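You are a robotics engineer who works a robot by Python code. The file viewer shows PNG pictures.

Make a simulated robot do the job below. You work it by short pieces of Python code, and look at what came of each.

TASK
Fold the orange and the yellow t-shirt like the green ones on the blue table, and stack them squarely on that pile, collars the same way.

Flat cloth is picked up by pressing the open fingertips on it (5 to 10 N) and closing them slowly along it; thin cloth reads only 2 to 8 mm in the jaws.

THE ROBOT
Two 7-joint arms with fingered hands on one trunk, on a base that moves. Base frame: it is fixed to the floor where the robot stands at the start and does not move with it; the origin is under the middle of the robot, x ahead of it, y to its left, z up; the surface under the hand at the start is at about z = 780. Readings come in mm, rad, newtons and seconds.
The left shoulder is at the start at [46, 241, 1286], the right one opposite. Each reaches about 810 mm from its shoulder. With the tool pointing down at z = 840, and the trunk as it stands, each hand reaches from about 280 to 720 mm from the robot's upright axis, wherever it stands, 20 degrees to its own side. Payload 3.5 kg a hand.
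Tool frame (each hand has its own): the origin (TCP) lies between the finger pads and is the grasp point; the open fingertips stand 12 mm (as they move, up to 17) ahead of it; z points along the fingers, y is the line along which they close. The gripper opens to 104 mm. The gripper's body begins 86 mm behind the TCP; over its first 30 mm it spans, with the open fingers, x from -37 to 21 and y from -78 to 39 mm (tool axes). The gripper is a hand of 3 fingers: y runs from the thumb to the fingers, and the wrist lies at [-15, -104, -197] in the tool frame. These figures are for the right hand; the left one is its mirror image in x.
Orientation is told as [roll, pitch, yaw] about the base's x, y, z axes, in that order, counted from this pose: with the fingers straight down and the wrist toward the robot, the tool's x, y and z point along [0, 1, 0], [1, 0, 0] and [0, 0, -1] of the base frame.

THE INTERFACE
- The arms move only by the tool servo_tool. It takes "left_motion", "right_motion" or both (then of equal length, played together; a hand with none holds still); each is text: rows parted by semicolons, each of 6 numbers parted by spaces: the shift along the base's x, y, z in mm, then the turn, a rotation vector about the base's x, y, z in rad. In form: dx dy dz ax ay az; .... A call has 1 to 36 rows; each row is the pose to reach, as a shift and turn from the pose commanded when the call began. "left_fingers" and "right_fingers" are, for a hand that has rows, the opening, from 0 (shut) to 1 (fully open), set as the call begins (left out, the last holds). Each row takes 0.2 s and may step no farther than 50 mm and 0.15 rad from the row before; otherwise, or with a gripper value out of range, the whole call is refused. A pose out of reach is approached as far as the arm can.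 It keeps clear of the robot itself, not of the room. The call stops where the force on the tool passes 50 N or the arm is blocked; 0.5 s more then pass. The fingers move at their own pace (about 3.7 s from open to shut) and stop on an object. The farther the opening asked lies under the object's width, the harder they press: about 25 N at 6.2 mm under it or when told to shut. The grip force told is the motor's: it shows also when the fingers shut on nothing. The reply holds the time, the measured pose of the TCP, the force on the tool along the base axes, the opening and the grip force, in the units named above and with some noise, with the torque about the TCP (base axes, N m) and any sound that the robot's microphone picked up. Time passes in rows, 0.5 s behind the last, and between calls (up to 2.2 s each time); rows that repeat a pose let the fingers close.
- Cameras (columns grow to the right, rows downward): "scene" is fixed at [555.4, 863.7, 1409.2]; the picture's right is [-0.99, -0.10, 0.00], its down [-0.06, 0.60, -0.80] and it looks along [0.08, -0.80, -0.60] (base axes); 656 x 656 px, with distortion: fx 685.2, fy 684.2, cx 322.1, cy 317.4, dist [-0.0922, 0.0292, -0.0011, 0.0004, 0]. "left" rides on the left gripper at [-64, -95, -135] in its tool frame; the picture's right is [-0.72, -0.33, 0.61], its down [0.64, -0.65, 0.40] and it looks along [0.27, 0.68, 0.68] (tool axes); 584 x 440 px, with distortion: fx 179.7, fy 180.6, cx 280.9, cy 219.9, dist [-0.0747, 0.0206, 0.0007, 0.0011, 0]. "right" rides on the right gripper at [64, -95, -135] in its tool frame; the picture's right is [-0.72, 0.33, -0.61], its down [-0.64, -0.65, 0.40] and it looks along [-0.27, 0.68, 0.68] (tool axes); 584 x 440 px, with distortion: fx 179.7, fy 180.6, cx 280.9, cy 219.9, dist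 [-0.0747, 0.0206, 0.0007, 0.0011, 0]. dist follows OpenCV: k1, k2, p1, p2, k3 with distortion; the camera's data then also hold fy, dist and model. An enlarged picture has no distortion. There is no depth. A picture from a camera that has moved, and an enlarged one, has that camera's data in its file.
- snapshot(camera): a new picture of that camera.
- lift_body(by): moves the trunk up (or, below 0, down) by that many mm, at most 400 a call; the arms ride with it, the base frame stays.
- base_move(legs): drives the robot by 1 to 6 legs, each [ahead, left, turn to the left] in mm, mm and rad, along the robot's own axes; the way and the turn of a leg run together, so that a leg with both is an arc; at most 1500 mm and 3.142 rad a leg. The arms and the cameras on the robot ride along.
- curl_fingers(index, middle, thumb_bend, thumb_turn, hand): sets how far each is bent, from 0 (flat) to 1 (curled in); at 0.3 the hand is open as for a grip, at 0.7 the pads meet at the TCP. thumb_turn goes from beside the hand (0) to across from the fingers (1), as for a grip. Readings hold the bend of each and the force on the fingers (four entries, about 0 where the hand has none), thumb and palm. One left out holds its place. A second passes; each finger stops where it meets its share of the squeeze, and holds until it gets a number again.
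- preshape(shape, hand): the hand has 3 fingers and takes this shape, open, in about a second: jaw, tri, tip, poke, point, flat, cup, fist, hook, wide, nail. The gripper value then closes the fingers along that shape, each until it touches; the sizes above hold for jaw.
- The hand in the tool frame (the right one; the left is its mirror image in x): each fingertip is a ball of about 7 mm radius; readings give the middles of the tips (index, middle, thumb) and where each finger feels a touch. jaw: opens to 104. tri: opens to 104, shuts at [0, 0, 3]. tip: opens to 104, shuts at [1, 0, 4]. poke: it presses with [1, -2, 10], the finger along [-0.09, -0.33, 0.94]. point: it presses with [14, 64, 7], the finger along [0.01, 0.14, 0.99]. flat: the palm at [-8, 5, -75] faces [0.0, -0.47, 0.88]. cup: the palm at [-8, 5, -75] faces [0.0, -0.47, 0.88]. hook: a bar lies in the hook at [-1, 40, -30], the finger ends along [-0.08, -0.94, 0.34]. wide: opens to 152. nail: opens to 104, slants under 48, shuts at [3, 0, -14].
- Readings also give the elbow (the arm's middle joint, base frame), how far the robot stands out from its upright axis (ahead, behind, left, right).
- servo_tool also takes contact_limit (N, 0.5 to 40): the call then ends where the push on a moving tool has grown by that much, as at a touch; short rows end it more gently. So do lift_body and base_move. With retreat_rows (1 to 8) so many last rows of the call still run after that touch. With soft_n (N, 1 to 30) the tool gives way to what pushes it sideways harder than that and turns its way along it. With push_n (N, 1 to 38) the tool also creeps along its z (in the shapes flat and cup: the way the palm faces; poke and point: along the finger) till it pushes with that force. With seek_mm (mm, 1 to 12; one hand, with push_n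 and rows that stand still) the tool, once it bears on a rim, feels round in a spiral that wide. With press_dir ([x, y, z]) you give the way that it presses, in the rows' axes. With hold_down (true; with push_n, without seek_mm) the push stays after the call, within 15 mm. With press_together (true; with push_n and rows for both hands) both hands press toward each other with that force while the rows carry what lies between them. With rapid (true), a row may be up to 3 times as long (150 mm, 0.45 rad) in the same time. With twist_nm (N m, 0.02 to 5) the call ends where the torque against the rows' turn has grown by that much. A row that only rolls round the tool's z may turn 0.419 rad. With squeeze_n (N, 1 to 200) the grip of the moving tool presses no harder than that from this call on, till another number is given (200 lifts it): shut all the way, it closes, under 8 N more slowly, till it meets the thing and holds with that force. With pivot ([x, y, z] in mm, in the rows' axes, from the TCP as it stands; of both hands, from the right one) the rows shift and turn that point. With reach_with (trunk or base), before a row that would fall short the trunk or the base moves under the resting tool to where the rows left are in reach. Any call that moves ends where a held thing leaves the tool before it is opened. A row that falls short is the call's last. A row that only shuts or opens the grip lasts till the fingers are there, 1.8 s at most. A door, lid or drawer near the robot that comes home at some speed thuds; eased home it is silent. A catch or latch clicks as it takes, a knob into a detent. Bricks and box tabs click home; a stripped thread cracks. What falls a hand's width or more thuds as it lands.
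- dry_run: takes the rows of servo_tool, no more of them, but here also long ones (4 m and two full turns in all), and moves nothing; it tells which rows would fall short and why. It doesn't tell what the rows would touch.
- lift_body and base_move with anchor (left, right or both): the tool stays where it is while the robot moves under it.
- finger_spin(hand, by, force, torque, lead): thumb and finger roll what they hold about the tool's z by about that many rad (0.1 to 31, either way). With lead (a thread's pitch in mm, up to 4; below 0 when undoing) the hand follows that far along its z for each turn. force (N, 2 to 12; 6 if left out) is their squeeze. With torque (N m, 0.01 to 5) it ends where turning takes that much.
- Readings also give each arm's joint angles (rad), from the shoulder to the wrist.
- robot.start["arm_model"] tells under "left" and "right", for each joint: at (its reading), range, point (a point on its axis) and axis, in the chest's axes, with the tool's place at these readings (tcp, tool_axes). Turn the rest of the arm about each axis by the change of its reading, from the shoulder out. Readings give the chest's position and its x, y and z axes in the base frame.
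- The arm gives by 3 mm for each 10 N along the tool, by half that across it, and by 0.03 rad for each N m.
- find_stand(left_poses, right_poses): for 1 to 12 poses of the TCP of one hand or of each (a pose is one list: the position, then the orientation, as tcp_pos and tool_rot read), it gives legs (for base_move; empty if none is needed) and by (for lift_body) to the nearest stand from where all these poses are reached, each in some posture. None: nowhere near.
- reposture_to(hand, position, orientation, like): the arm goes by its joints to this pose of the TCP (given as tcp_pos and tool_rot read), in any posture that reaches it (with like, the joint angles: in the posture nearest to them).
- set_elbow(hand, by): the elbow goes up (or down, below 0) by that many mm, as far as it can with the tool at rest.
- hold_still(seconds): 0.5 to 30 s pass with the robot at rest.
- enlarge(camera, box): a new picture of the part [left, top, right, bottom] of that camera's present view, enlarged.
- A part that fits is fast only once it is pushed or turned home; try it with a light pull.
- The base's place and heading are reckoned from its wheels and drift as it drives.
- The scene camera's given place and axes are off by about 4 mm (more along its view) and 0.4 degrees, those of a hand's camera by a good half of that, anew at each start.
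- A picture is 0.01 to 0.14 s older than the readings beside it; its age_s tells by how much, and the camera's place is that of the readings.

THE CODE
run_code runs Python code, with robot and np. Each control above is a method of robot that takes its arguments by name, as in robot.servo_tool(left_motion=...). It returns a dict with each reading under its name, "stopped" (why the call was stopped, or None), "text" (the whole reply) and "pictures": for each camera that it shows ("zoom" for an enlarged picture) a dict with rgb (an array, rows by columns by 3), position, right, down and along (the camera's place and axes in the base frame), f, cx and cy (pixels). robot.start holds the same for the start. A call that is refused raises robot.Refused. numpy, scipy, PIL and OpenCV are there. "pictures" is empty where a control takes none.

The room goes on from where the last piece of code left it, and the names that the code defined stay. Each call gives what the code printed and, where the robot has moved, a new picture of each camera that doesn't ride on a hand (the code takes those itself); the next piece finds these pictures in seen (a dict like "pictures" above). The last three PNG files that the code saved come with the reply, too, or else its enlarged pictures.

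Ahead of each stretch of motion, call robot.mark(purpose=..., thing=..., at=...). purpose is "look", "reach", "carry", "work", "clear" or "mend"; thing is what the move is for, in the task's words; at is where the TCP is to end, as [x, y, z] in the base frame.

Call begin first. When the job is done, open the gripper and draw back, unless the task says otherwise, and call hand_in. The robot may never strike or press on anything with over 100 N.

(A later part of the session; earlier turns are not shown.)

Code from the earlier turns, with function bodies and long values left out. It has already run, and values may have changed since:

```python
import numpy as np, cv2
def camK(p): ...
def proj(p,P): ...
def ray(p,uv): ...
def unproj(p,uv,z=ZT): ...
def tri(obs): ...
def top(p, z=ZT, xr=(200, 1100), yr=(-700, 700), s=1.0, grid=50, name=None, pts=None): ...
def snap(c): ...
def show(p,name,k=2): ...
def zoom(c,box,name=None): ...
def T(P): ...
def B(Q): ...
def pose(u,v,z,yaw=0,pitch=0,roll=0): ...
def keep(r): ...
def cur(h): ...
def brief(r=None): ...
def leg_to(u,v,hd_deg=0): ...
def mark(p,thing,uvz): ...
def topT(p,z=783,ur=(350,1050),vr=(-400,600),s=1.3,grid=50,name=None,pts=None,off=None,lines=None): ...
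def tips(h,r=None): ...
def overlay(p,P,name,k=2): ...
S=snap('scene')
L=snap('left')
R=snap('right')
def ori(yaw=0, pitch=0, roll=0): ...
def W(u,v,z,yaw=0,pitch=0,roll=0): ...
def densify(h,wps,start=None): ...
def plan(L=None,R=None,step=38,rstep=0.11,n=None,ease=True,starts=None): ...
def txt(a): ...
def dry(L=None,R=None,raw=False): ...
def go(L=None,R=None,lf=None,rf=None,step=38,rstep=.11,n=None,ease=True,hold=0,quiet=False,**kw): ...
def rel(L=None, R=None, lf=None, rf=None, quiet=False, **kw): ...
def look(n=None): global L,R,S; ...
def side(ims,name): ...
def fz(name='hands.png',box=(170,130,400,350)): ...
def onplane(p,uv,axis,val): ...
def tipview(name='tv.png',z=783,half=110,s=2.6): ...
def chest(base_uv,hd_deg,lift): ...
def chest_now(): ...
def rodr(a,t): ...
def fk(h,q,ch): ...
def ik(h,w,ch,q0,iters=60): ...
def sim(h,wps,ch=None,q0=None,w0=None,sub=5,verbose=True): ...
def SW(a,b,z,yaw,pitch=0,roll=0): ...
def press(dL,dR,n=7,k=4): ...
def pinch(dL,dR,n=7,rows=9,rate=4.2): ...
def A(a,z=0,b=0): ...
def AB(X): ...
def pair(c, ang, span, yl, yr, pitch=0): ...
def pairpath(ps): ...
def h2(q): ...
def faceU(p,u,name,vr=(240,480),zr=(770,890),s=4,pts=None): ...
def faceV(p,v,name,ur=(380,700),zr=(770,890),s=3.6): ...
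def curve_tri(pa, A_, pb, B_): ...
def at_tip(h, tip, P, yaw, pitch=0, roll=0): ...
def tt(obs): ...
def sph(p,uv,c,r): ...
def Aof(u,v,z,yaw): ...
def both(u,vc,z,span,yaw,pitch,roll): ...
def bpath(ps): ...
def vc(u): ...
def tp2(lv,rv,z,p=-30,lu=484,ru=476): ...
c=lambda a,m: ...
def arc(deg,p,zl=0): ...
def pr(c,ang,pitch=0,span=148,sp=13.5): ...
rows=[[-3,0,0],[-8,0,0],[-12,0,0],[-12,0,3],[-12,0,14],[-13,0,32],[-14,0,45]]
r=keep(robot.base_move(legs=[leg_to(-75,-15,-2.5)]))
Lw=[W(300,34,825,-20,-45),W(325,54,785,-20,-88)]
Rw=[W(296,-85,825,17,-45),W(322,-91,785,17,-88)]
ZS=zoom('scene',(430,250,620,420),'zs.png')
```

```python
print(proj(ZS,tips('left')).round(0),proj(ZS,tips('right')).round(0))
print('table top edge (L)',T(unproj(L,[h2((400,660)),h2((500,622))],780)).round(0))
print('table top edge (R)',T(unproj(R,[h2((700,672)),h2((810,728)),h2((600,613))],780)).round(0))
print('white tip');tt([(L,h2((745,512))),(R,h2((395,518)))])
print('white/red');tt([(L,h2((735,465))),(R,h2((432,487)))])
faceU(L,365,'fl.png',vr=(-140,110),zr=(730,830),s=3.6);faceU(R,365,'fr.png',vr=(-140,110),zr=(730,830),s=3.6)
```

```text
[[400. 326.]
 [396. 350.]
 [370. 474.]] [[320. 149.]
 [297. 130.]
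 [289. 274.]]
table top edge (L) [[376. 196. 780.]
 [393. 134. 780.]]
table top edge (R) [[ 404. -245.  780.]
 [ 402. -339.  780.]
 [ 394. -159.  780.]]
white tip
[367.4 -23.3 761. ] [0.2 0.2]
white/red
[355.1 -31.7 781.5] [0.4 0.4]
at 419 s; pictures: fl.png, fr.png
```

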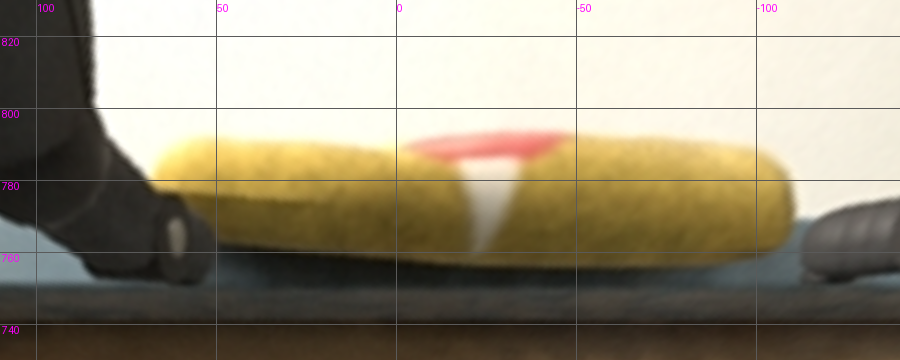

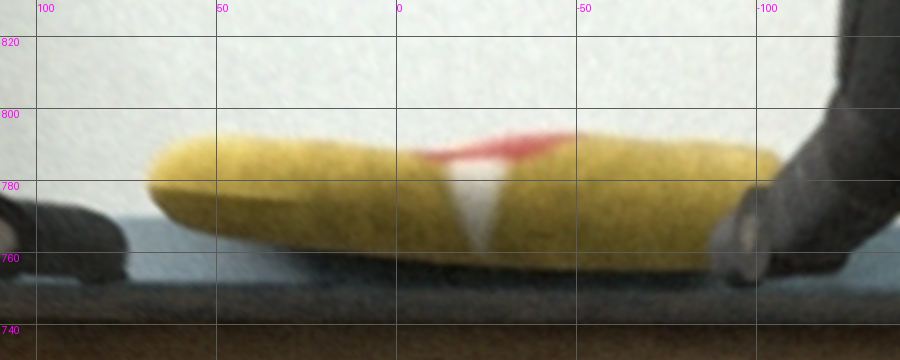

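```python
Lw=[W(350,46,784,-20,-89),W(380,38,784,-20,-90)]
Rw=[W(347,-86,783,17,-89),W(377,-80,783,17,-90)]
dry(Lw,Rw)
r=go(Lw,Rw,step=12,contact_limit=5,quiet=True); print(r['stopped'],T(tips('left')).round(0),T(tips('right')).round(0))
if not r['stopped']:
    rows=[[0,0,min(10,1.3*i)] for i in range(1,14)]
    rel(rows,rows,lf=0,rf=0)
look(); fz(); ZS=zoom('scene',(360,250,550,420),'zs.png')
```

```text
every row is in reach
None [[381.  30. 822.]
 [388.  46. 822.]
 [383.  37. 746.]] [[378. -74. 822.]
 [384. -90. 821.]
 [379. -80. 745.]]
t 425.1 stopped: None
  left uvz [379.6  38.3 793.9] rpy [ 36.6 -89.5 -56.4] F [1.3, 1.2, -0.5] w 0.0 gf 25.3 ff [0.1, 0.0, 0.1, 0.0, 0.0, 0.1] elb [156. 301. 900.]
     q [0.682, 0.367, -1.808, 1.197, -1.756, -1.705, 2.433] tips [[-6.3, 2.7, 4.0], [14.1, 4.4, 3.7], [1.1, -13.9, 3.7]]
  right uvz [376.5 -80.4 793.1] rpy [-12.3 -89.8  29.3] F [1.1, 2.5, -0.8] w 0.0 gf 25.1 ff [0.0, 0.0, 0.0, 0.0, 0.2, 0.1] elb [ 113. -332.  889.]
     q [0.609, 0.332, -1.66, 1.148, -1.887, -1.6, 2.485] tips [[7.2, 3.4, 4.4], [-13.9, 4.2, 5.9], [0.1, -13.5, 4.6]]
  base uv [-74.4  -6.2] hdg -2.74 chest [ -16.  -14. 1160.] pitch 9.6 travel [-254.0, 500.0]
  > left joints allow a turn about the tool's z of: [4.189, -0.698]
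  > right joints allow a turn about the tool's z of: [0.698, -1.745]
at 425 s; pictures: scene, hands.png, zs.png
```

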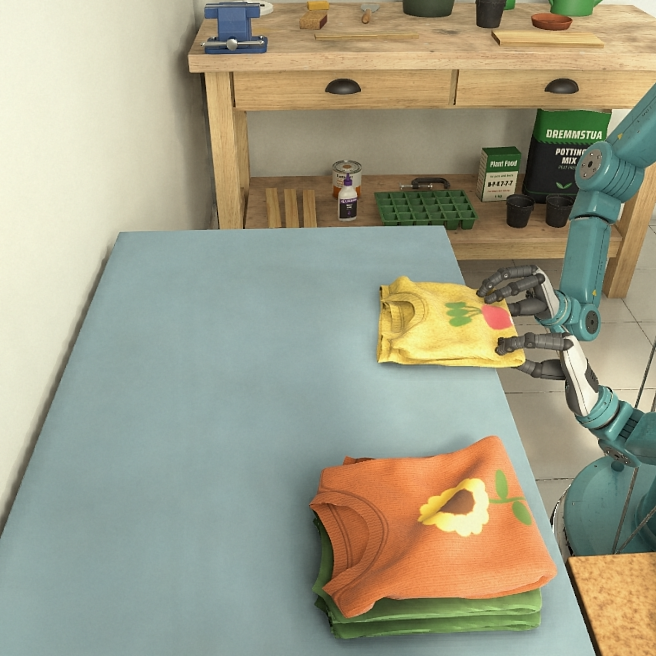

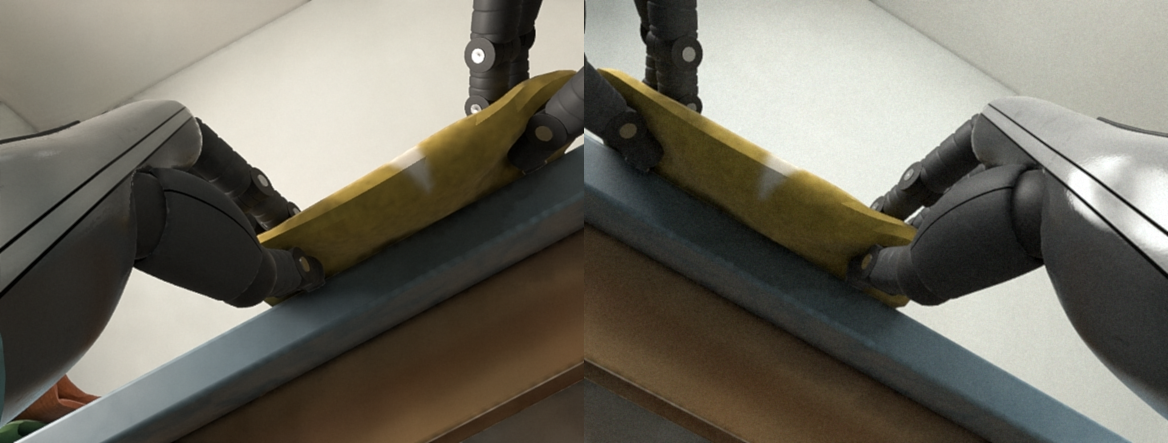

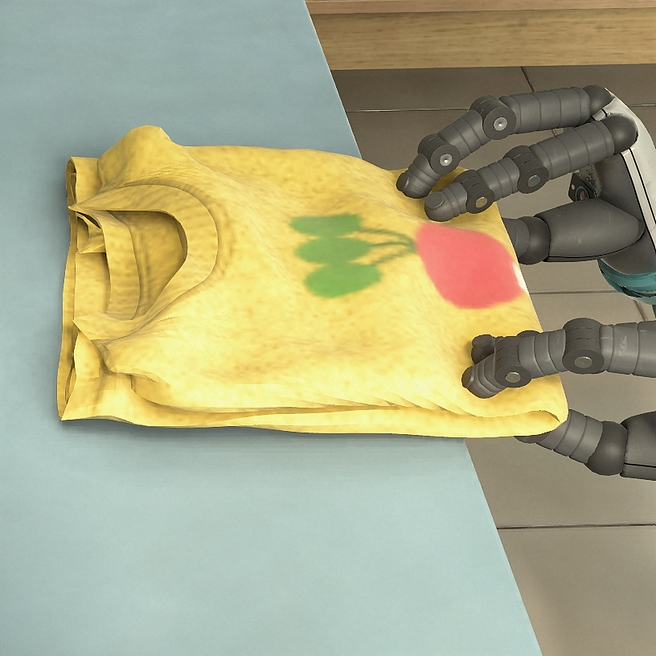

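```python
def npair(u,v,z,ang,p):
    e=np.array([np.cos(np.radians(90+ang)),np.sin(np.radians(90+ang)),0]);c0=np.array([u,v,z],float)
    return W(*(c0+e*59.4),ang-18.5,p),W(*(c0-e*59.4),ang+18.5,p)
def npath(ps):
    z=[npair(*p) for p in ps]; return [a for a,b in z],[b for a,b in z]
Lw,Rw=npath([(382,-21,845,-1.5,-88),(410,-21,925,-1.5,-82),(445,-20,990,-1.5,-76),(455,-20,1015,-1.5,-75)])
sim('left',Lw);sim('right',Rw);dry(Lw,Rw)
mark('carry','folded yellow t-shirt',(470,420,888))
go(Lw,Rw,step=22,hold=2)
look(); show(L,'l.png',2);show(R,'r.png',2); ZS=zoom('scene',(370,130,610,370),'zs.png')
```

```text
left [384.  38. 845.] err 0/0.00 worst 0 q [ 0.76  0.5  -1.8   1.52 -1.72 -1.61  2.28] elb [169. 338. 921.] wr [200. 121. 747.]
left [412.  38. 925.] err 0/0.00 worst 0 q [ 0.89  0.65 -1.73  1.91 -1.52 -1.41  2.06] elb [189. 379. 962.] wr [220. 124. 849.]
left [447.  39. 990.] err 0/0.00 worst 0 q [ 1.04  0.73 -1.63  2.11 -1.21 -1.26  1.89] elb [208. 398. 999.] wr [248. 128. 936.]
left [ 457.   39. 1015.] err 0/0.00 worst 0 q [ 1.09  0.75 -1.59  2.16 -1.1  -1.23  1.84] elb [ 215.  401. 1012.] wr [257. 128. 965.]
right [380. -80. 845.] err 0/0.00 worst 0 q [ 0.66  0.47 -1.64  1.48 -1.84 -1.48  2.31] elb [ 119. -371.  907.] wr [ 193. -153.  747.]
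right [408. -80. 925.] err 0/0.00 worst 0 q [ 0.76  0.61 -1.55  1.87 -1.6  -1.25  2.06] elb [ 134. -410.  938.] wr [ 212. -156.  849.]
right [443. -79. 990.] err 0/0.00 worst 0 q [ 0.88  0.65 -1.43  2.07 -1.25 -1.1   1.83] elb [ 157. -423.  965.] wr [ 241. -157.  936.]
right [ 453.  -79. 1015.] err 0/0.00 worst 0 q [ 0.93  0.66 -1.4   2.12 -1.13 -1.08  1.75] elb [ 167. -424.  976.] wr [ 250. -157.  965.]
every row is in reach
t 428.4 stopped: None
  left uvz [ 456.4   39.1 1015. ] rpy [ -0.9 -75.3 -19. ] F [1.2, 1.1, -0.8] w 0.0 gf 25.5 ff [0.1, 0.0, 0.0, 0.0, 0.0, 0.0] elb [ 214.  400. 1010.]
     q [1.087, 0.744, -1.585, 2.157, -1.112, -1.229, 1.843] tips [[-6.3, 2.7, 4.0], [14.2, 3.7, 3.8], [1.1, -13.9, 3.7]]
  right uvz [ 453.4  -79.6 1015.2] rpy [  0.4 -75.1  16.7] F [0.8, 1.8, -1.1] w 0.0 gf 25.0 ff [0.0, 0.1, 0.1, 0.0, 0.0, 0.0] elb [ 168. -425.  977.]
     q [0.942, 0.658, -1.407, 2.117, -1.131, -1.086, 1.759] tips [[6.6, 4.3, 3.9], [-13.6, 3.0, 4.8], [-0.4, -14.3, 4.6]]
  base uv [-74.4  -6.2] hdg -2.74 chest [ -16.  -14. 1160.] pitch 9.6 travel [-254.0, 500.0]
  > left joints allow a turn about the tool's z of: [5.236, -2.618]
  > right joints allow a turn about the tool's z of: [2.094, -5.236]
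at 429 s; pictures: scene, l.png, r.png, zs.png
```

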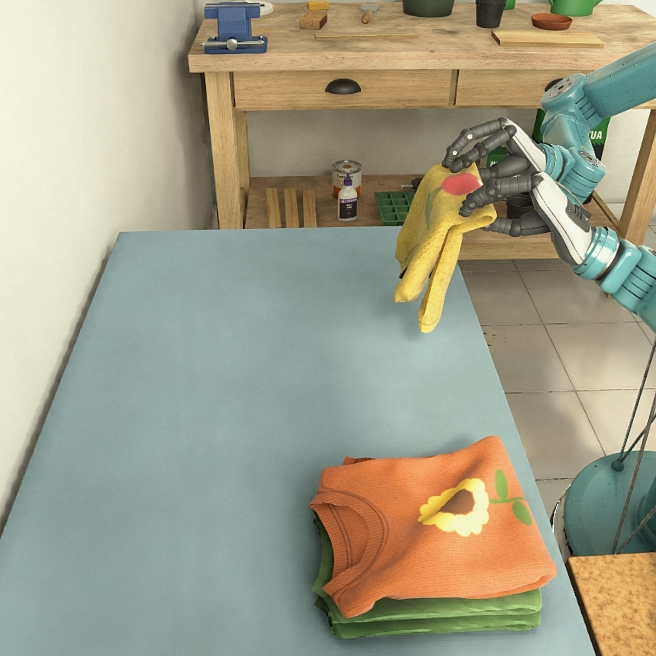

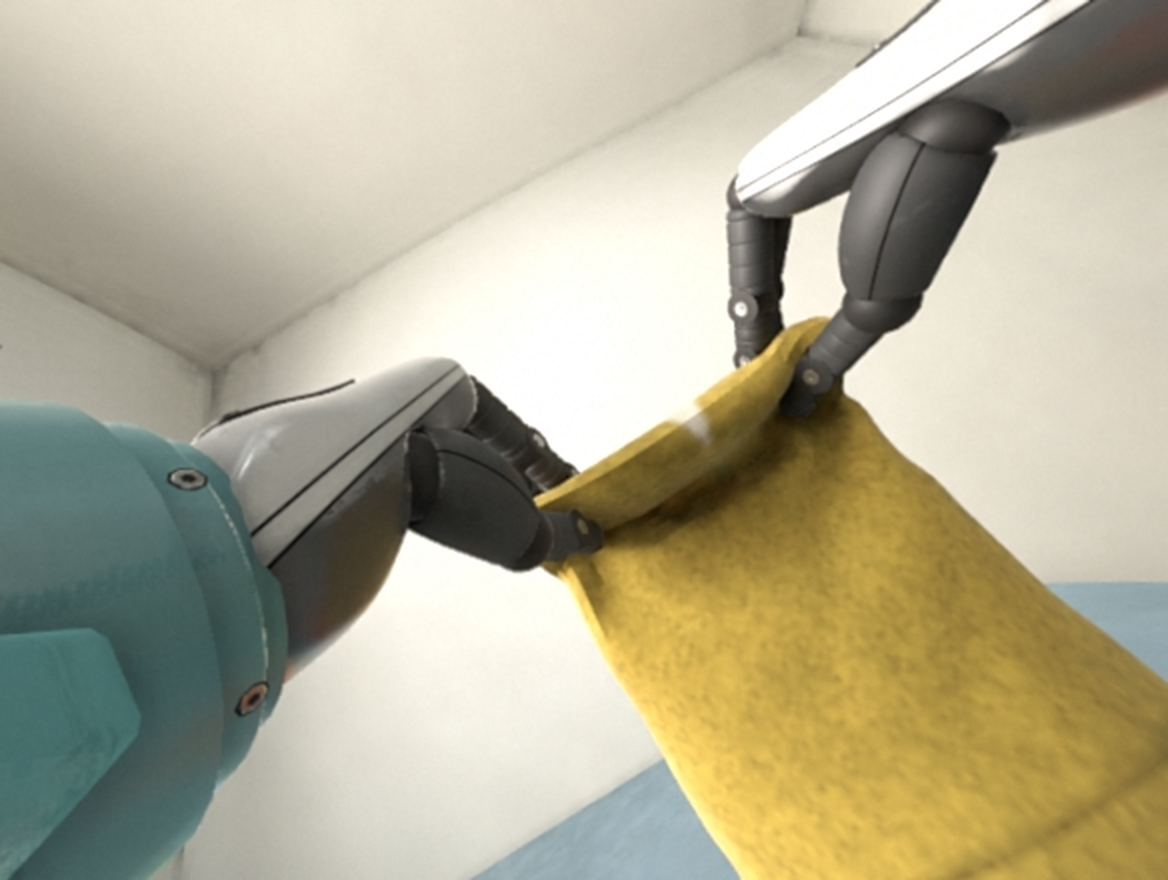

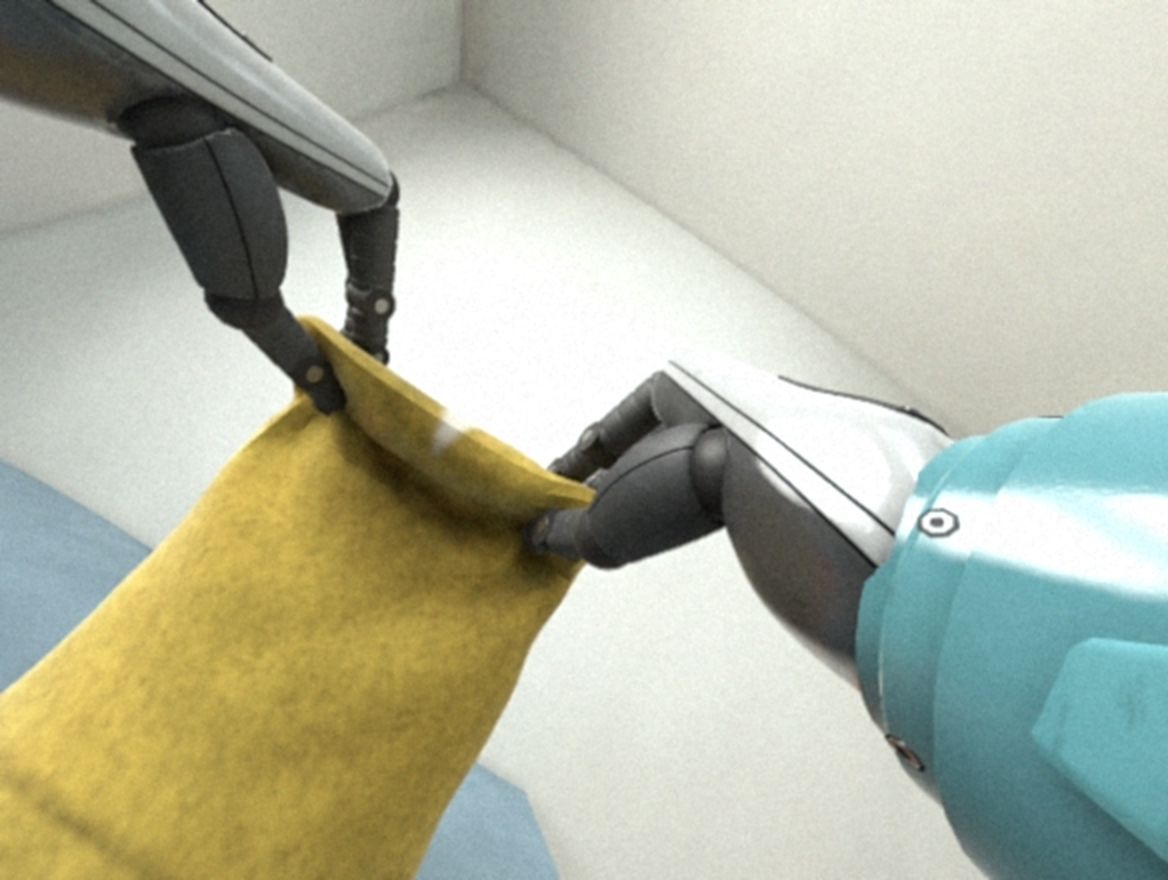

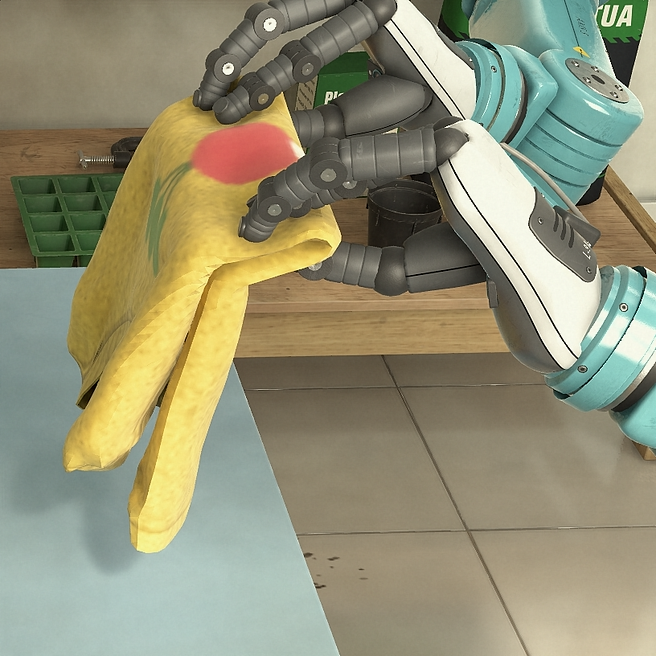

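```python
for base,hd in [((10,105),14),((20,105),22)]:
    ch=chest(base,hd,-55);print(base,hd)
    Lw,Rw=npath([(530,260,1090,hd+1,-75),(610,358,1070,5,-75),(590,358,1030,5,-72),(530,358,965,5,-60),(469,358,890,5,-46)])
    sim('left',Lw,ch);sim('right',Rw,ch)
```

```text
(10, 105) 14
left [ 515.  317. 1090.] err 0/0.00 worst 0 q [ 1.09  0.76 -1.58  2.08 -1.08 -1.17  1.92] elb [ 159.  582. 1097.] wr [ 298.  346. 1040.]
left [ 605.  417. 1070.] err 0/0.00 worst 0 q [ 1.22  0.8  -1.6   1.53 -1.48 -0.81  2.73] elb [ 163.  594. 1127.] wr [ 397.  483. 1020.]
left [ 585.  417. 1030.] err 0/0.00 worst 0 q [ 1.16  0.83 -1.63  1.56 -1.5  -0.83  2.72] elb [ 152.  597. 1118.] wr [375. 483. 992.]
left [525. 417. 965.] err 0/0.00 worst 0 q [ 1.09  0.96 -1.69  1.75 -1.37 -0.76  2.55] elb [ 112.  616. 1119.] wr [311. 484. 973.]
left [464. 417. 890.] err 0/0.00 worst 0 q [ 1.03  1.04 -1.76  1.85 -1.22 -0.69  2.38] elb [  86.  625. 1119.] wr [259. 482. 952.]
right [ 545.  203. 1090.] err 0/0.00 worst 0 q [ 0.95  0.6  -1.41  2.01 -1.1  -1.06  1.8 ] elb [ 357. -209. 1057.] wr [ 372.   70. 1040.]
right [ 615.  299. 1070.] err 0/0.00 worst 0 q [ 1.02  0.16 -1.38  1.42 -1.11 -1.1   1.82] elb [ 366.  -75. 1048.] wr [ 422.  198. 1020.]
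right [ 595.  299. 1030.] err 0/0.00 worst 0 q [ 0.95  0.15 -1.41  1.42 -1.13 -1.13  1.83] elb [ 354.  -76. 1033.] wr [399. 197. 992.]
right [535. 299. 965.] err 0/0.00 worst 0 q [ 0.83  0.15 -1.44  1.56 -0.99 -1.2   1.66] elb [ 327.  -82. 1005.] wr [337. 196. 973.]
right [474. 299. 890.] err 0/0.00 worst 0 q [ 0.7   0.12 -1.47  1.59 -0.85 -1.26  1.55] elb [296. -79. 981.] wr [284. 200. 952.]
(20, 105) 22
left [ 507.  315. 1090.] err 0/0.00 worst 0 q [ 1.07  0.53 -1.59  2.01 -1.04 -1.26  1.77] elb [ 149.  553. 1073.] wr [ 289.  313. 1040.]
left [ 605.  417. 1070.] err 0/0.00 worst 0 q [ 1.26  0.61 -1.63  1.41 -1.55 -0.76  2.8 ] elb [ 154.  579. 1121.] wr [ 397.  483. 1020.]
left [ 585.  417. 1030.] err 0/0.00 worst 0 q [ 1.21  0.64 -1.66  1.44 -1.56 -0.78  2.78] elb [ 141.  582. 1110.] wr [375. 483. 992.]
left [525. 417. 965.] err 0/0.00 worst 0 q [ 1.14  0.79 -1.7   1.65 -1.41 -0.69  2.59] elb [  98.  605. 1108.] wr [311. 484. 973.]
left [464. 417. 890.] err 0/0.00 worst 0 q [ 1.09  0.88 -1.78  1.78 -1.22 -0.61  2.38] elb [  68.  615. 1107.] wr [259. 482. 952.]
right [ 553.  205. 1090.] err 0/0.00 worst 0 q [ 0.92  0.85 -1.39  2.12 -1.16 -1.01  1.95] elb [ 396. -227. 1082.] wr [ 400.   50. 1040.]
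right [ 615.  299. 1070.] err 0/0.00 worst 0 q [ 0.97  0.34 -1.35  1.62 -1.09 -1.22  1.74] elb [ 404.  -80. 1043.] wr [ 422.  198. 1020.]
right [ 595.  299. 1030.] err 0/0.00 worst 0 q [ 0.9   0.33 -1.38  1.61 -1.11 -1.25  1.75] elb [ 391.  -80. 1028.] wr [399. 197. 992.]
right [535. 299. 965.] err 0/0.00 worst 0 q [ 0.78  0.3  -1.41  1.71 -0.99 -1.33  1.62] elb [ 364.  -81. 1001.] wr [336. 196. 973.]
right [474. 299. 890.] err 0/0.00 worst 0 q [ 0.66  0.24 -1.44  1.72 -0.87 -1.39  1.55] elb [332. -75. 977.] wr [284. 200. 952.]
at 429 s; pictures: none, as the robot has not moved
```

```python
r=keep(robot.lift_body(by=78)); print(r['stopped'])
r=keep(robot.base_move(legs=[leg_to(10,102,14)])); brief(r)
Lw,Rw=npath([(570,315,1092,9,-75),(612,358,1085,5,-76)])
dry(Lw,Rw)
if not r['stopped']: go(Lw,Rw,step=25,hold=3)
look(); show(L,'l.png',2);show(R,'r.png',2)
```

```text
None
t 432.6 stopped: None
  left uvz [ 502.7  297.9 1092.6] rpy [ -0.9 -75.4  -2.3] F [1.1, 1.2, -0.4] w 0.0 gf 25.5 ff [0.1, 0.0, 0.0, 0.1, 0.0, 0.0] elb [ 63. 477. 970.]
     q [0.354, 0.452, -0.728, 2.079, -1.22, -0.559, 1.541] tips [[-6.3, 2.7, 4.0], [14.2, 3.7, 3.8], [1.1, -13.9, 3.7]]
  right uvz [ 533.4  183.2 1092.8] rpy [  0.5 -75.1  33.2] F [0.4, 2.2, -0.9] w 0.0 gf 25.0 ff [0.0, 0.0, 0.0, 0.0, 0.1, 0.0] elb [ 215. -171.  952.]
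     q [0.3, 0.29, -0.642, 2.039, -1.176, -0.407, 1.386] tips [[6.6, 4.3, 3.9], [-13.6, 3.0, 4.8], [-0.1, -14.1, 3.8]]
  base uv [ 6.9 94.8] hdg 14.22 chest [  43.  106. 1238.] pitch 5.9 travel [-332.0, 422.0]
every row is in reach
t 435.8 stopped: None
  left uvz [ 605.8  416.8 1084.6] rpy [  0.3 -75.9 -13.5] F [0.8, 1.0, -0.2] w 0.0 gf 24.9 ff [0.0, 0.0, 0.0, 0.1, 0.1, 0.1] elb [ 128.  551. 1052.]
     q [0.782, 0.672, -0.869, 1.492, -1.997, -0.426, 2.89] tips [[-6.3, 2.7, 4.0], [14.2, 3.7, 3.8], [1.1, -13.9, 3.7]]
  right uvz [ 617.   298.8 1085.2] rpy [  0.9 -75.9  22.7] F [0.3, 2.4, -1.2] w 0.0 gf 25.2 ff [0.0, 0.1, 0.1, 0.1, 0.0, 0.0] elb [ 297.  -48. 1000.]
     q [0.721, -0.021, -0.888, 1.365, -1.48, -0.721, 1.721] tips [[6.6, 4.3, 3.9], [-13.6, 3.0, 4.8], [-0.1, -14.1, 3.8]]
  base uv [ 7.2 95.1] hdg 14.22 chest [  43.  106. 1237.] pitch 5.9 travel [-332.0, 422.0]
  > left joints allow a turn about the tool's z of: [2.269, -5.236]
  > right joints allow a turn about the tool's z of: [0.524, -2.269]
at 436 s; pictures: scene, l.png, r.png
```

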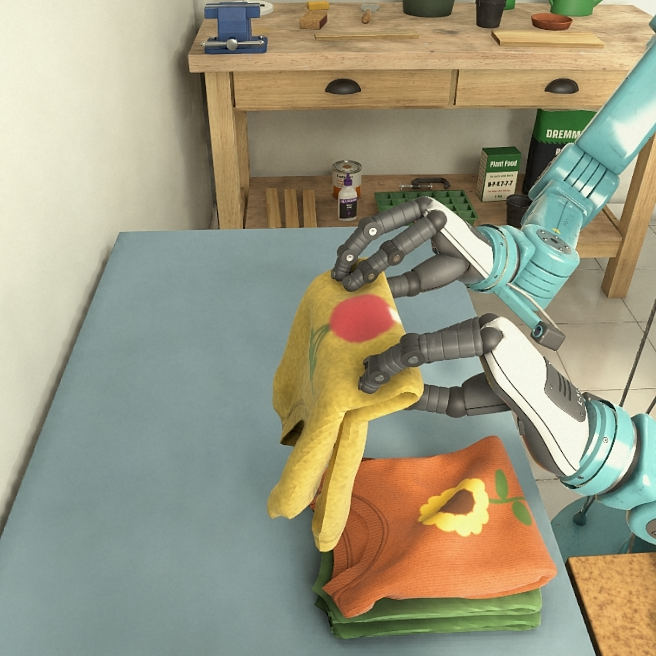

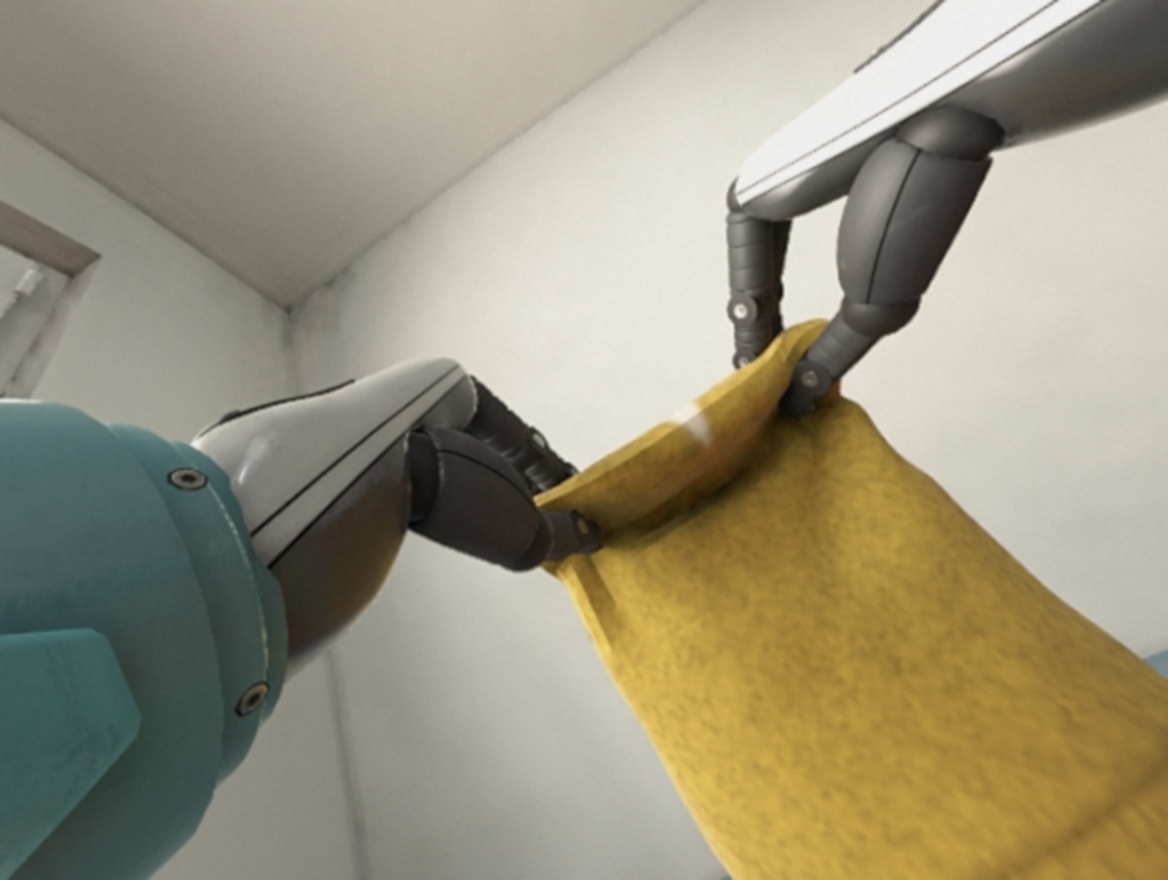

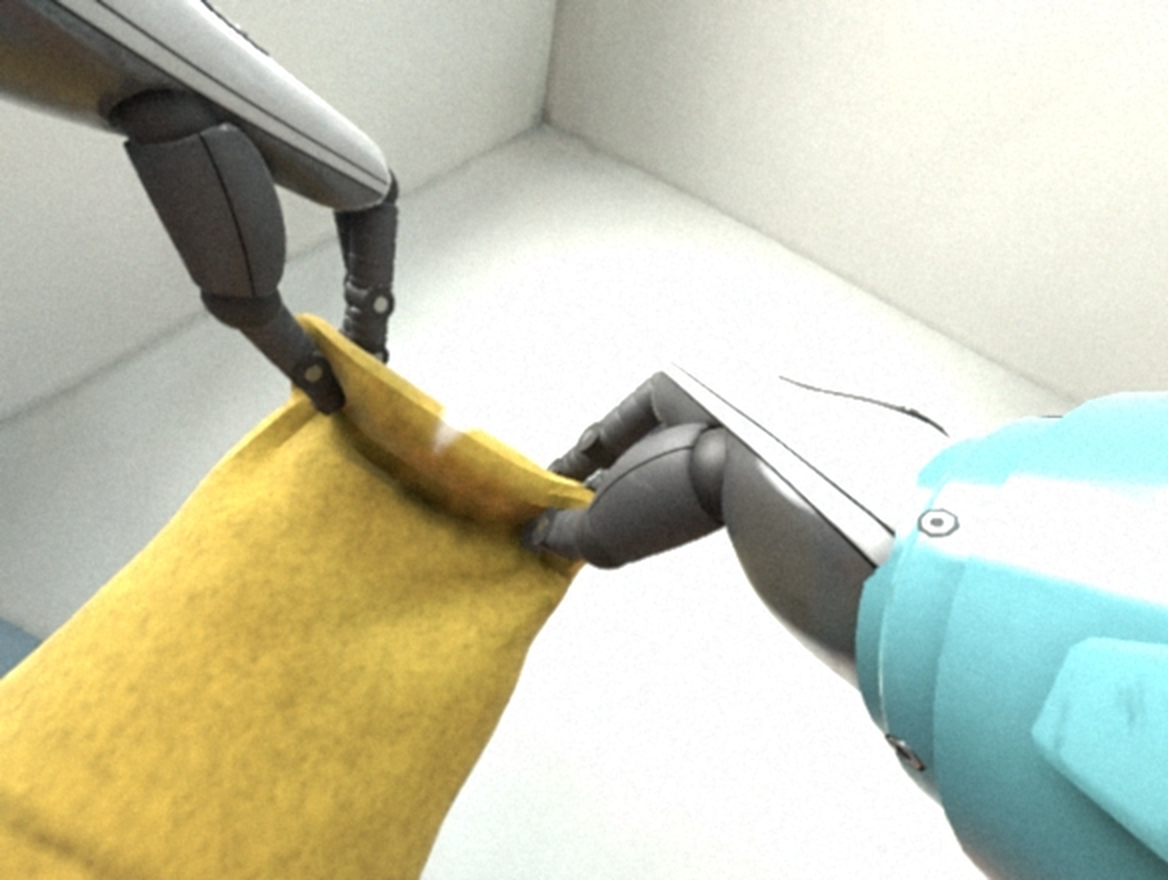

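```python
ZS=zoom('scene',(250,230,530,600),None)
overlay(ZS,np.r_[tips('left'),tips('right')],'zs.png',1.5)
side([faceV(S,445,None,(420,760),(770,1120),2.5)],'fy.png')
Lw,Rw=npath([(612,358,1040,5,-78),(585,358,1005,5,-72),(530,358,950,5,-60),(469,358,890,5,-46)])
sim('left',Lw);sim('right',Rw);dry(Lw,Rw)
```

```text
left [ 607.  417. 1040.] err 0/0.00 worst 0 q [ 0.86  0.66 -1.11  1.32 -2.   -0.68  2.98] elb [ 142.  548. 1059.] wr [401. 482. 979.]
left [ 580.  417. 1005.] err 0/0.00 worst 0 q [ 0.77  0.73 -1.09  1.44 -1.94 -0.61  2.9 ] elb [ 115.  560. 1054.] wr [370. 483. 967.]
left [525. 417. 950.] err 0/0.00 worst 0 q [ 0.6   0.85 -1.03  1.64 -1.75 -0.45  2.66] elb [  65.  577. 1052.] wr [311. 484. 958.]
left [464. 417. 890.] err 0/0.00 worst 0 q [ 0.45  0.96 -0.99  1.8  -1.34 -0.34  2.25] elb [  24.  590. 1060.] wr [259. 482. 952.]
right [ 617.  299. 1040.] err 0/0.00 worst 0 q [ 0.73 -0.02 -0.98  1.19 -1.67 -0.82  2.  ] elb [ 297.  -48. 1001.] wr [426. 199. 979.]
right [ 590.  299. 1005.] err 0/0.00 worst 0 q [ 0.63 -0.02 -0.97  1.28 -1.59 -0.79  1.86] elb [273. -54. 983.] wr [395. 197. 967.]
right [535. 299. 950.] err 0/0.00 worst 0 q [ 0.45 -0.04 -0.94  1.44 -1.39 -0.77  1.55] elb [226. -61. 958.] wr [337. 196. 958.]
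right [474. 299. 890.] err 0/0.00 worst 0 q [ 0.3  -0.07 -0.95  1.53 -1.17 -0.83  1.28] elb [181. -61. 945.] wr [284. 200. 952.]
every row is in reach
at 437 s; pictures: scene, zs.png, fy.png
```

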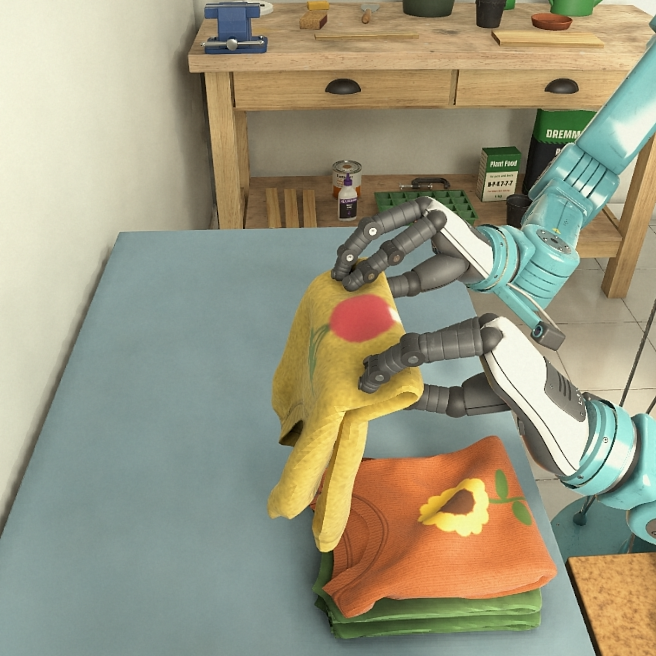

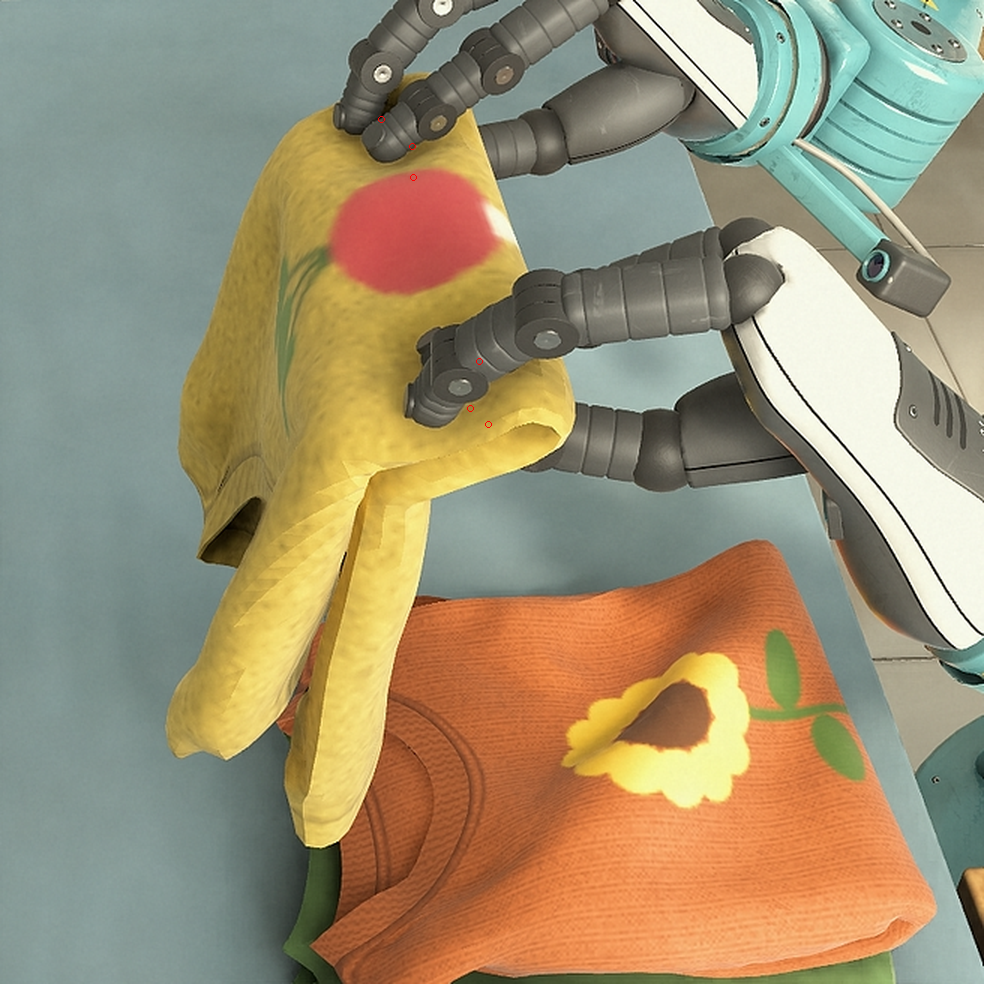

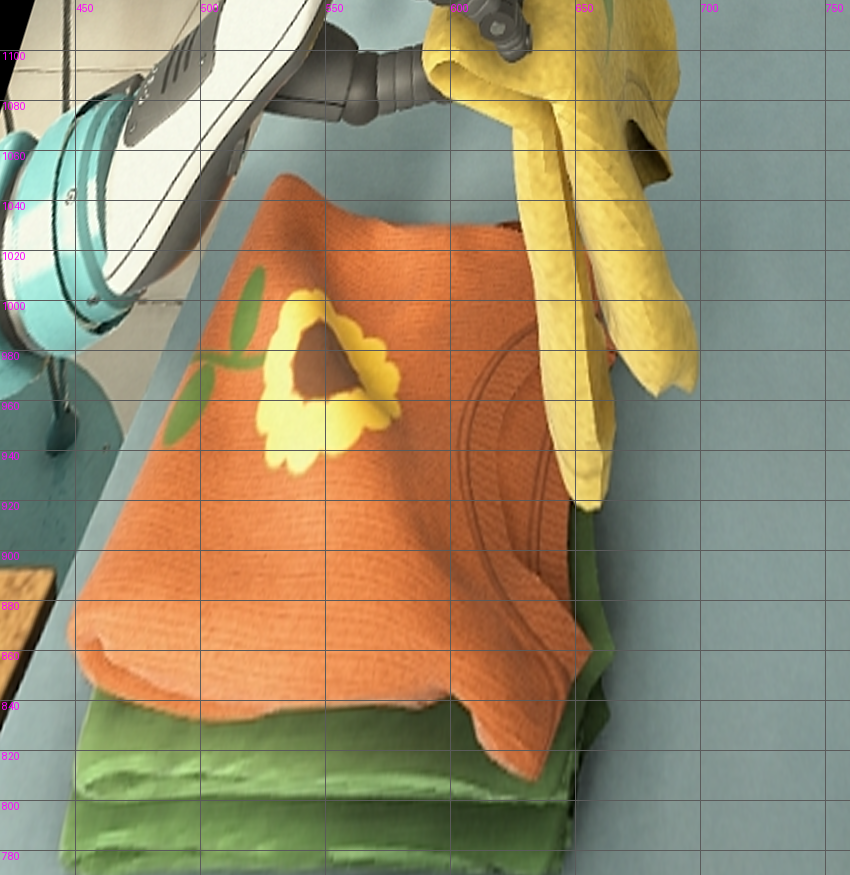

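```python
Lw,Rw=npath([(610,359,1040,5,-75),(600,359,1018,5,-73),(570,359,1002,5,-69),(528,358,968,5,-62)])
dry(Lw,Rw)
go(Lw,Rw,step=14,rstep=.05,hold=1)
look(); show(L,'l.png',2);show(R,'r.png',2); ZS=zoom('scene',(270,340,580,656),'zs.png')
```

```text
every row is in reach
t 439.9 stopped: None
  left uvz [522.6 416.7 968.1] rpy [ -0.2 -61.9 -13.8] F [0.7, 1.3, 0.3] w 0.0 gf 25.1 ff [0.0, 0.0, 0.1, 0.0, 0.0, 0.1] elb [  51.  568. 1036.]
     q [0.485, 0.819, -0.829, 1.684, -1.888, -0.363, 2.731] tips [[-6.3, 2.7, 4.0], [14.2, 3.7, 3.8], [1.1, -13.9, 3.7]]
  right uvz [533.  298.9 967.8] rpy [ -0.9 -62.2  24.5] F [0.3, 2.1, -0.7] w 0.0 gf 25.2 ff [0.0, 0.1, 0.0, 0.0, 0.2, 0.0] elb [227. -63. 958.]
     q [0.449, -0.028, -0.946, 1.482, -1.398, -0.778, 1.532] tips [[5.6, 4.0, 4.1], [-13.6, 3.0, 4.8], [-0.1, -14.1, 3.8]]
  base uv [ 7.2 95.1] hdg 14.22 chest [  43.  106. 1237.] pitch 6.0 travel [-332.0, 422.0]
  > left joints allow a turn about the tool's z of: [1.92, -3.665]
  > right joints allow a turn about the tool's z of: [0.175, -2.443]
at 441 s; pictures: scene, l.png, r.png, zs.png
```

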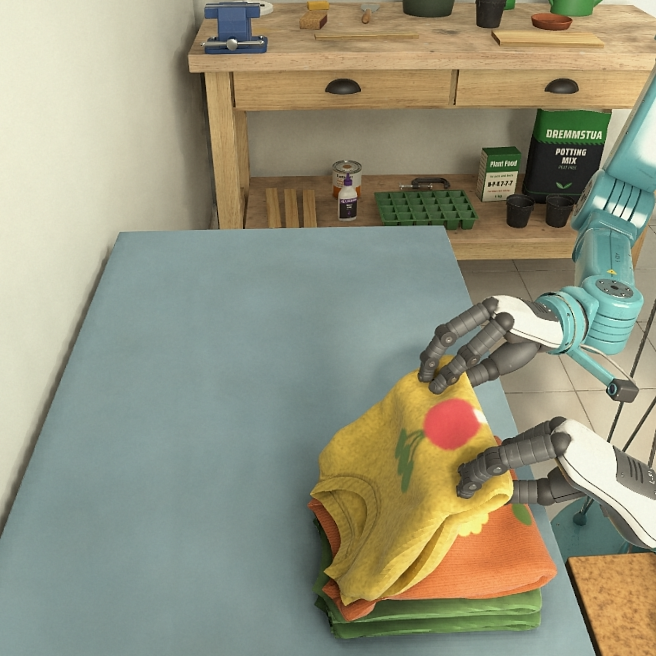

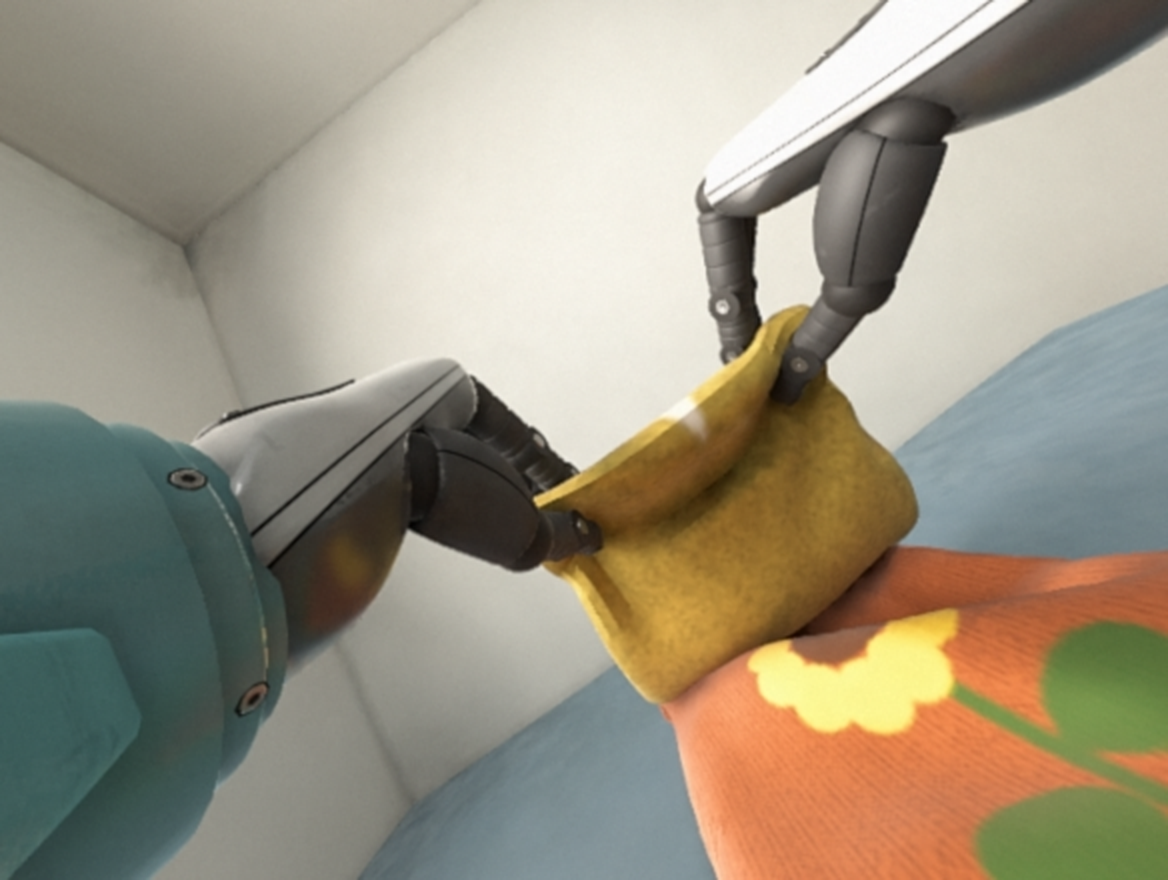

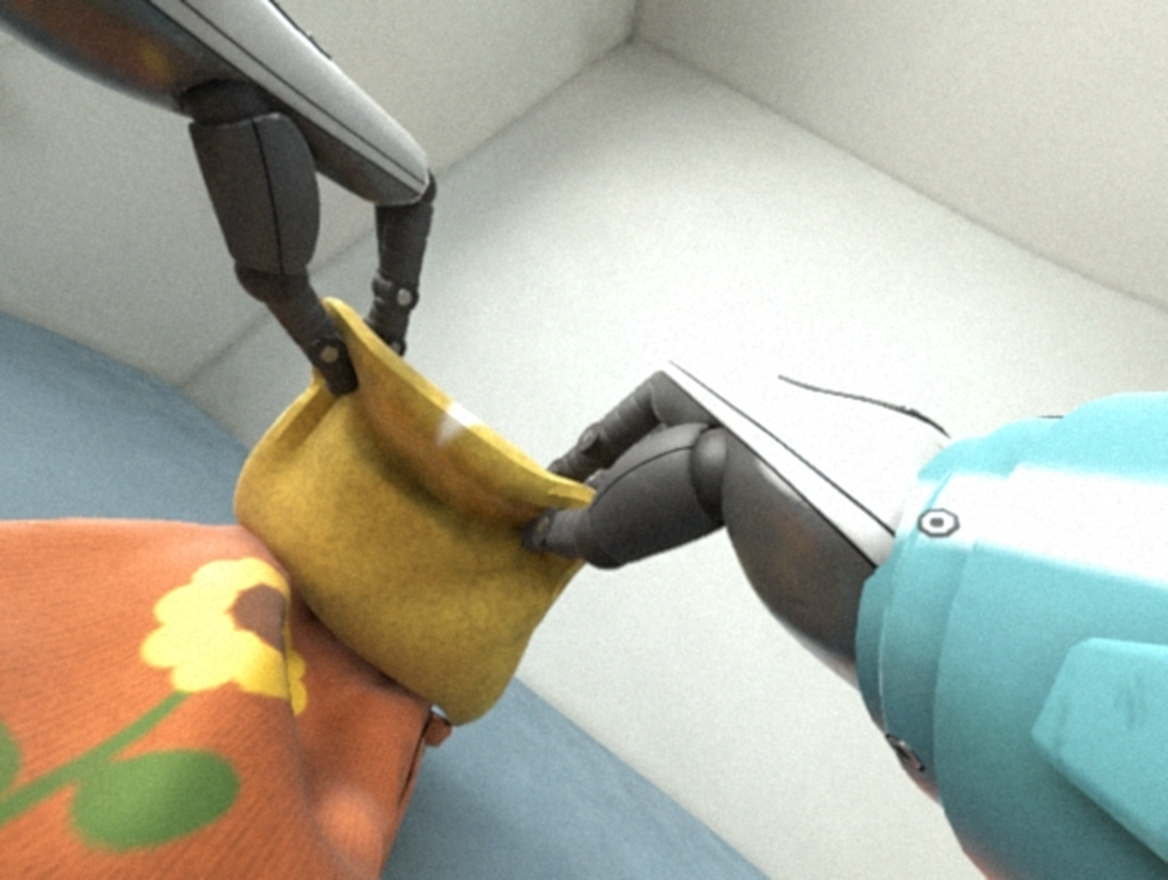

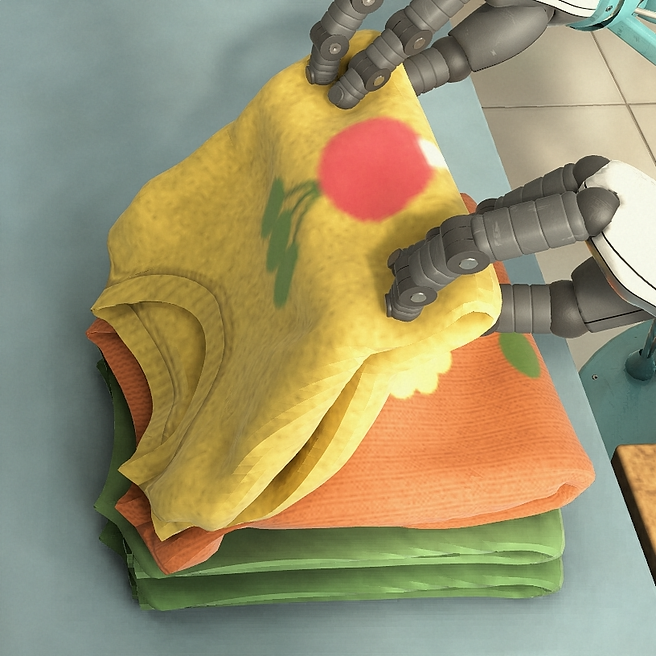

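```python
brief()
S,L,R = look()
z=zoom('scene',(270,340,580,656),'pile.png')
show(L,'L.png',2); show(R,'R.png',2)
import inspect
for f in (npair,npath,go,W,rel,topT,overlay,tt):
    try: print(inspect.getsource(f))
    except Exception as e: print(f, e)
```

```text
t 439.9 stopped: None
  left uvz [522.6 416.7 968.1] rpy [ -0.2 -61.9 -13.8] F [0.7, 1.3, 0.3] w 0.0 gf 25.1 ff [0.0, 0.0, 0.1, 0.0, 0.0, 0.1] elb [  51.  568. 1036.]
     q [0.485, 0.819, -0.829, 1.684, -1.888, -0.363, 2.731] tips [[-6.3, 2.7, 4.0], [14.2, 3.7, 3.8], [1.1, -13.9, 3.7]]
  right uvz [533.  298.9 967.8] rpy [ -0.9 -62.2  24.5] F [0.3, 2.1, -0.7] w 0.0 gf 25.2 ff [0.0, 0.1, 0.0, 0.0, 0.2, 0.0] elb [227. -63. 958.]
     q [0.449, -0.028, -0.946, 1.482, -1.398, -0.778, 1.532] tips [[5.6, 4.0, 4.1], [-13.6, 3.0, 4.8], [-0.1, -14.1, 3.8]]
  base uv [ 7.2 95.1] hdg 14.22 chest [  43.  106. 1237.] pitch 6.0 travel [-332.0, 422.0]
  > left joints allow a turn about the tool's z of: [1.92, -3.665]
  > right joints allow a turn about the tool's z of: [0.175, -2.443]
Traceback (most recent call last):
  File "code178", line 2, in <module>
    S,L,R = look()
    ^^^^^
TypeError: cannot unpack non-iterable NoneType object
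at 441 s; pictures: none, as the robot has not moved
```

```python
look()
z=zoom('scene',(270,340,580,656),'pile.png')
show(L,'L.png',2); show(R,'R.png',2)
```

```text
at 441 s; pictures: pile.png, L.png, R.png
```

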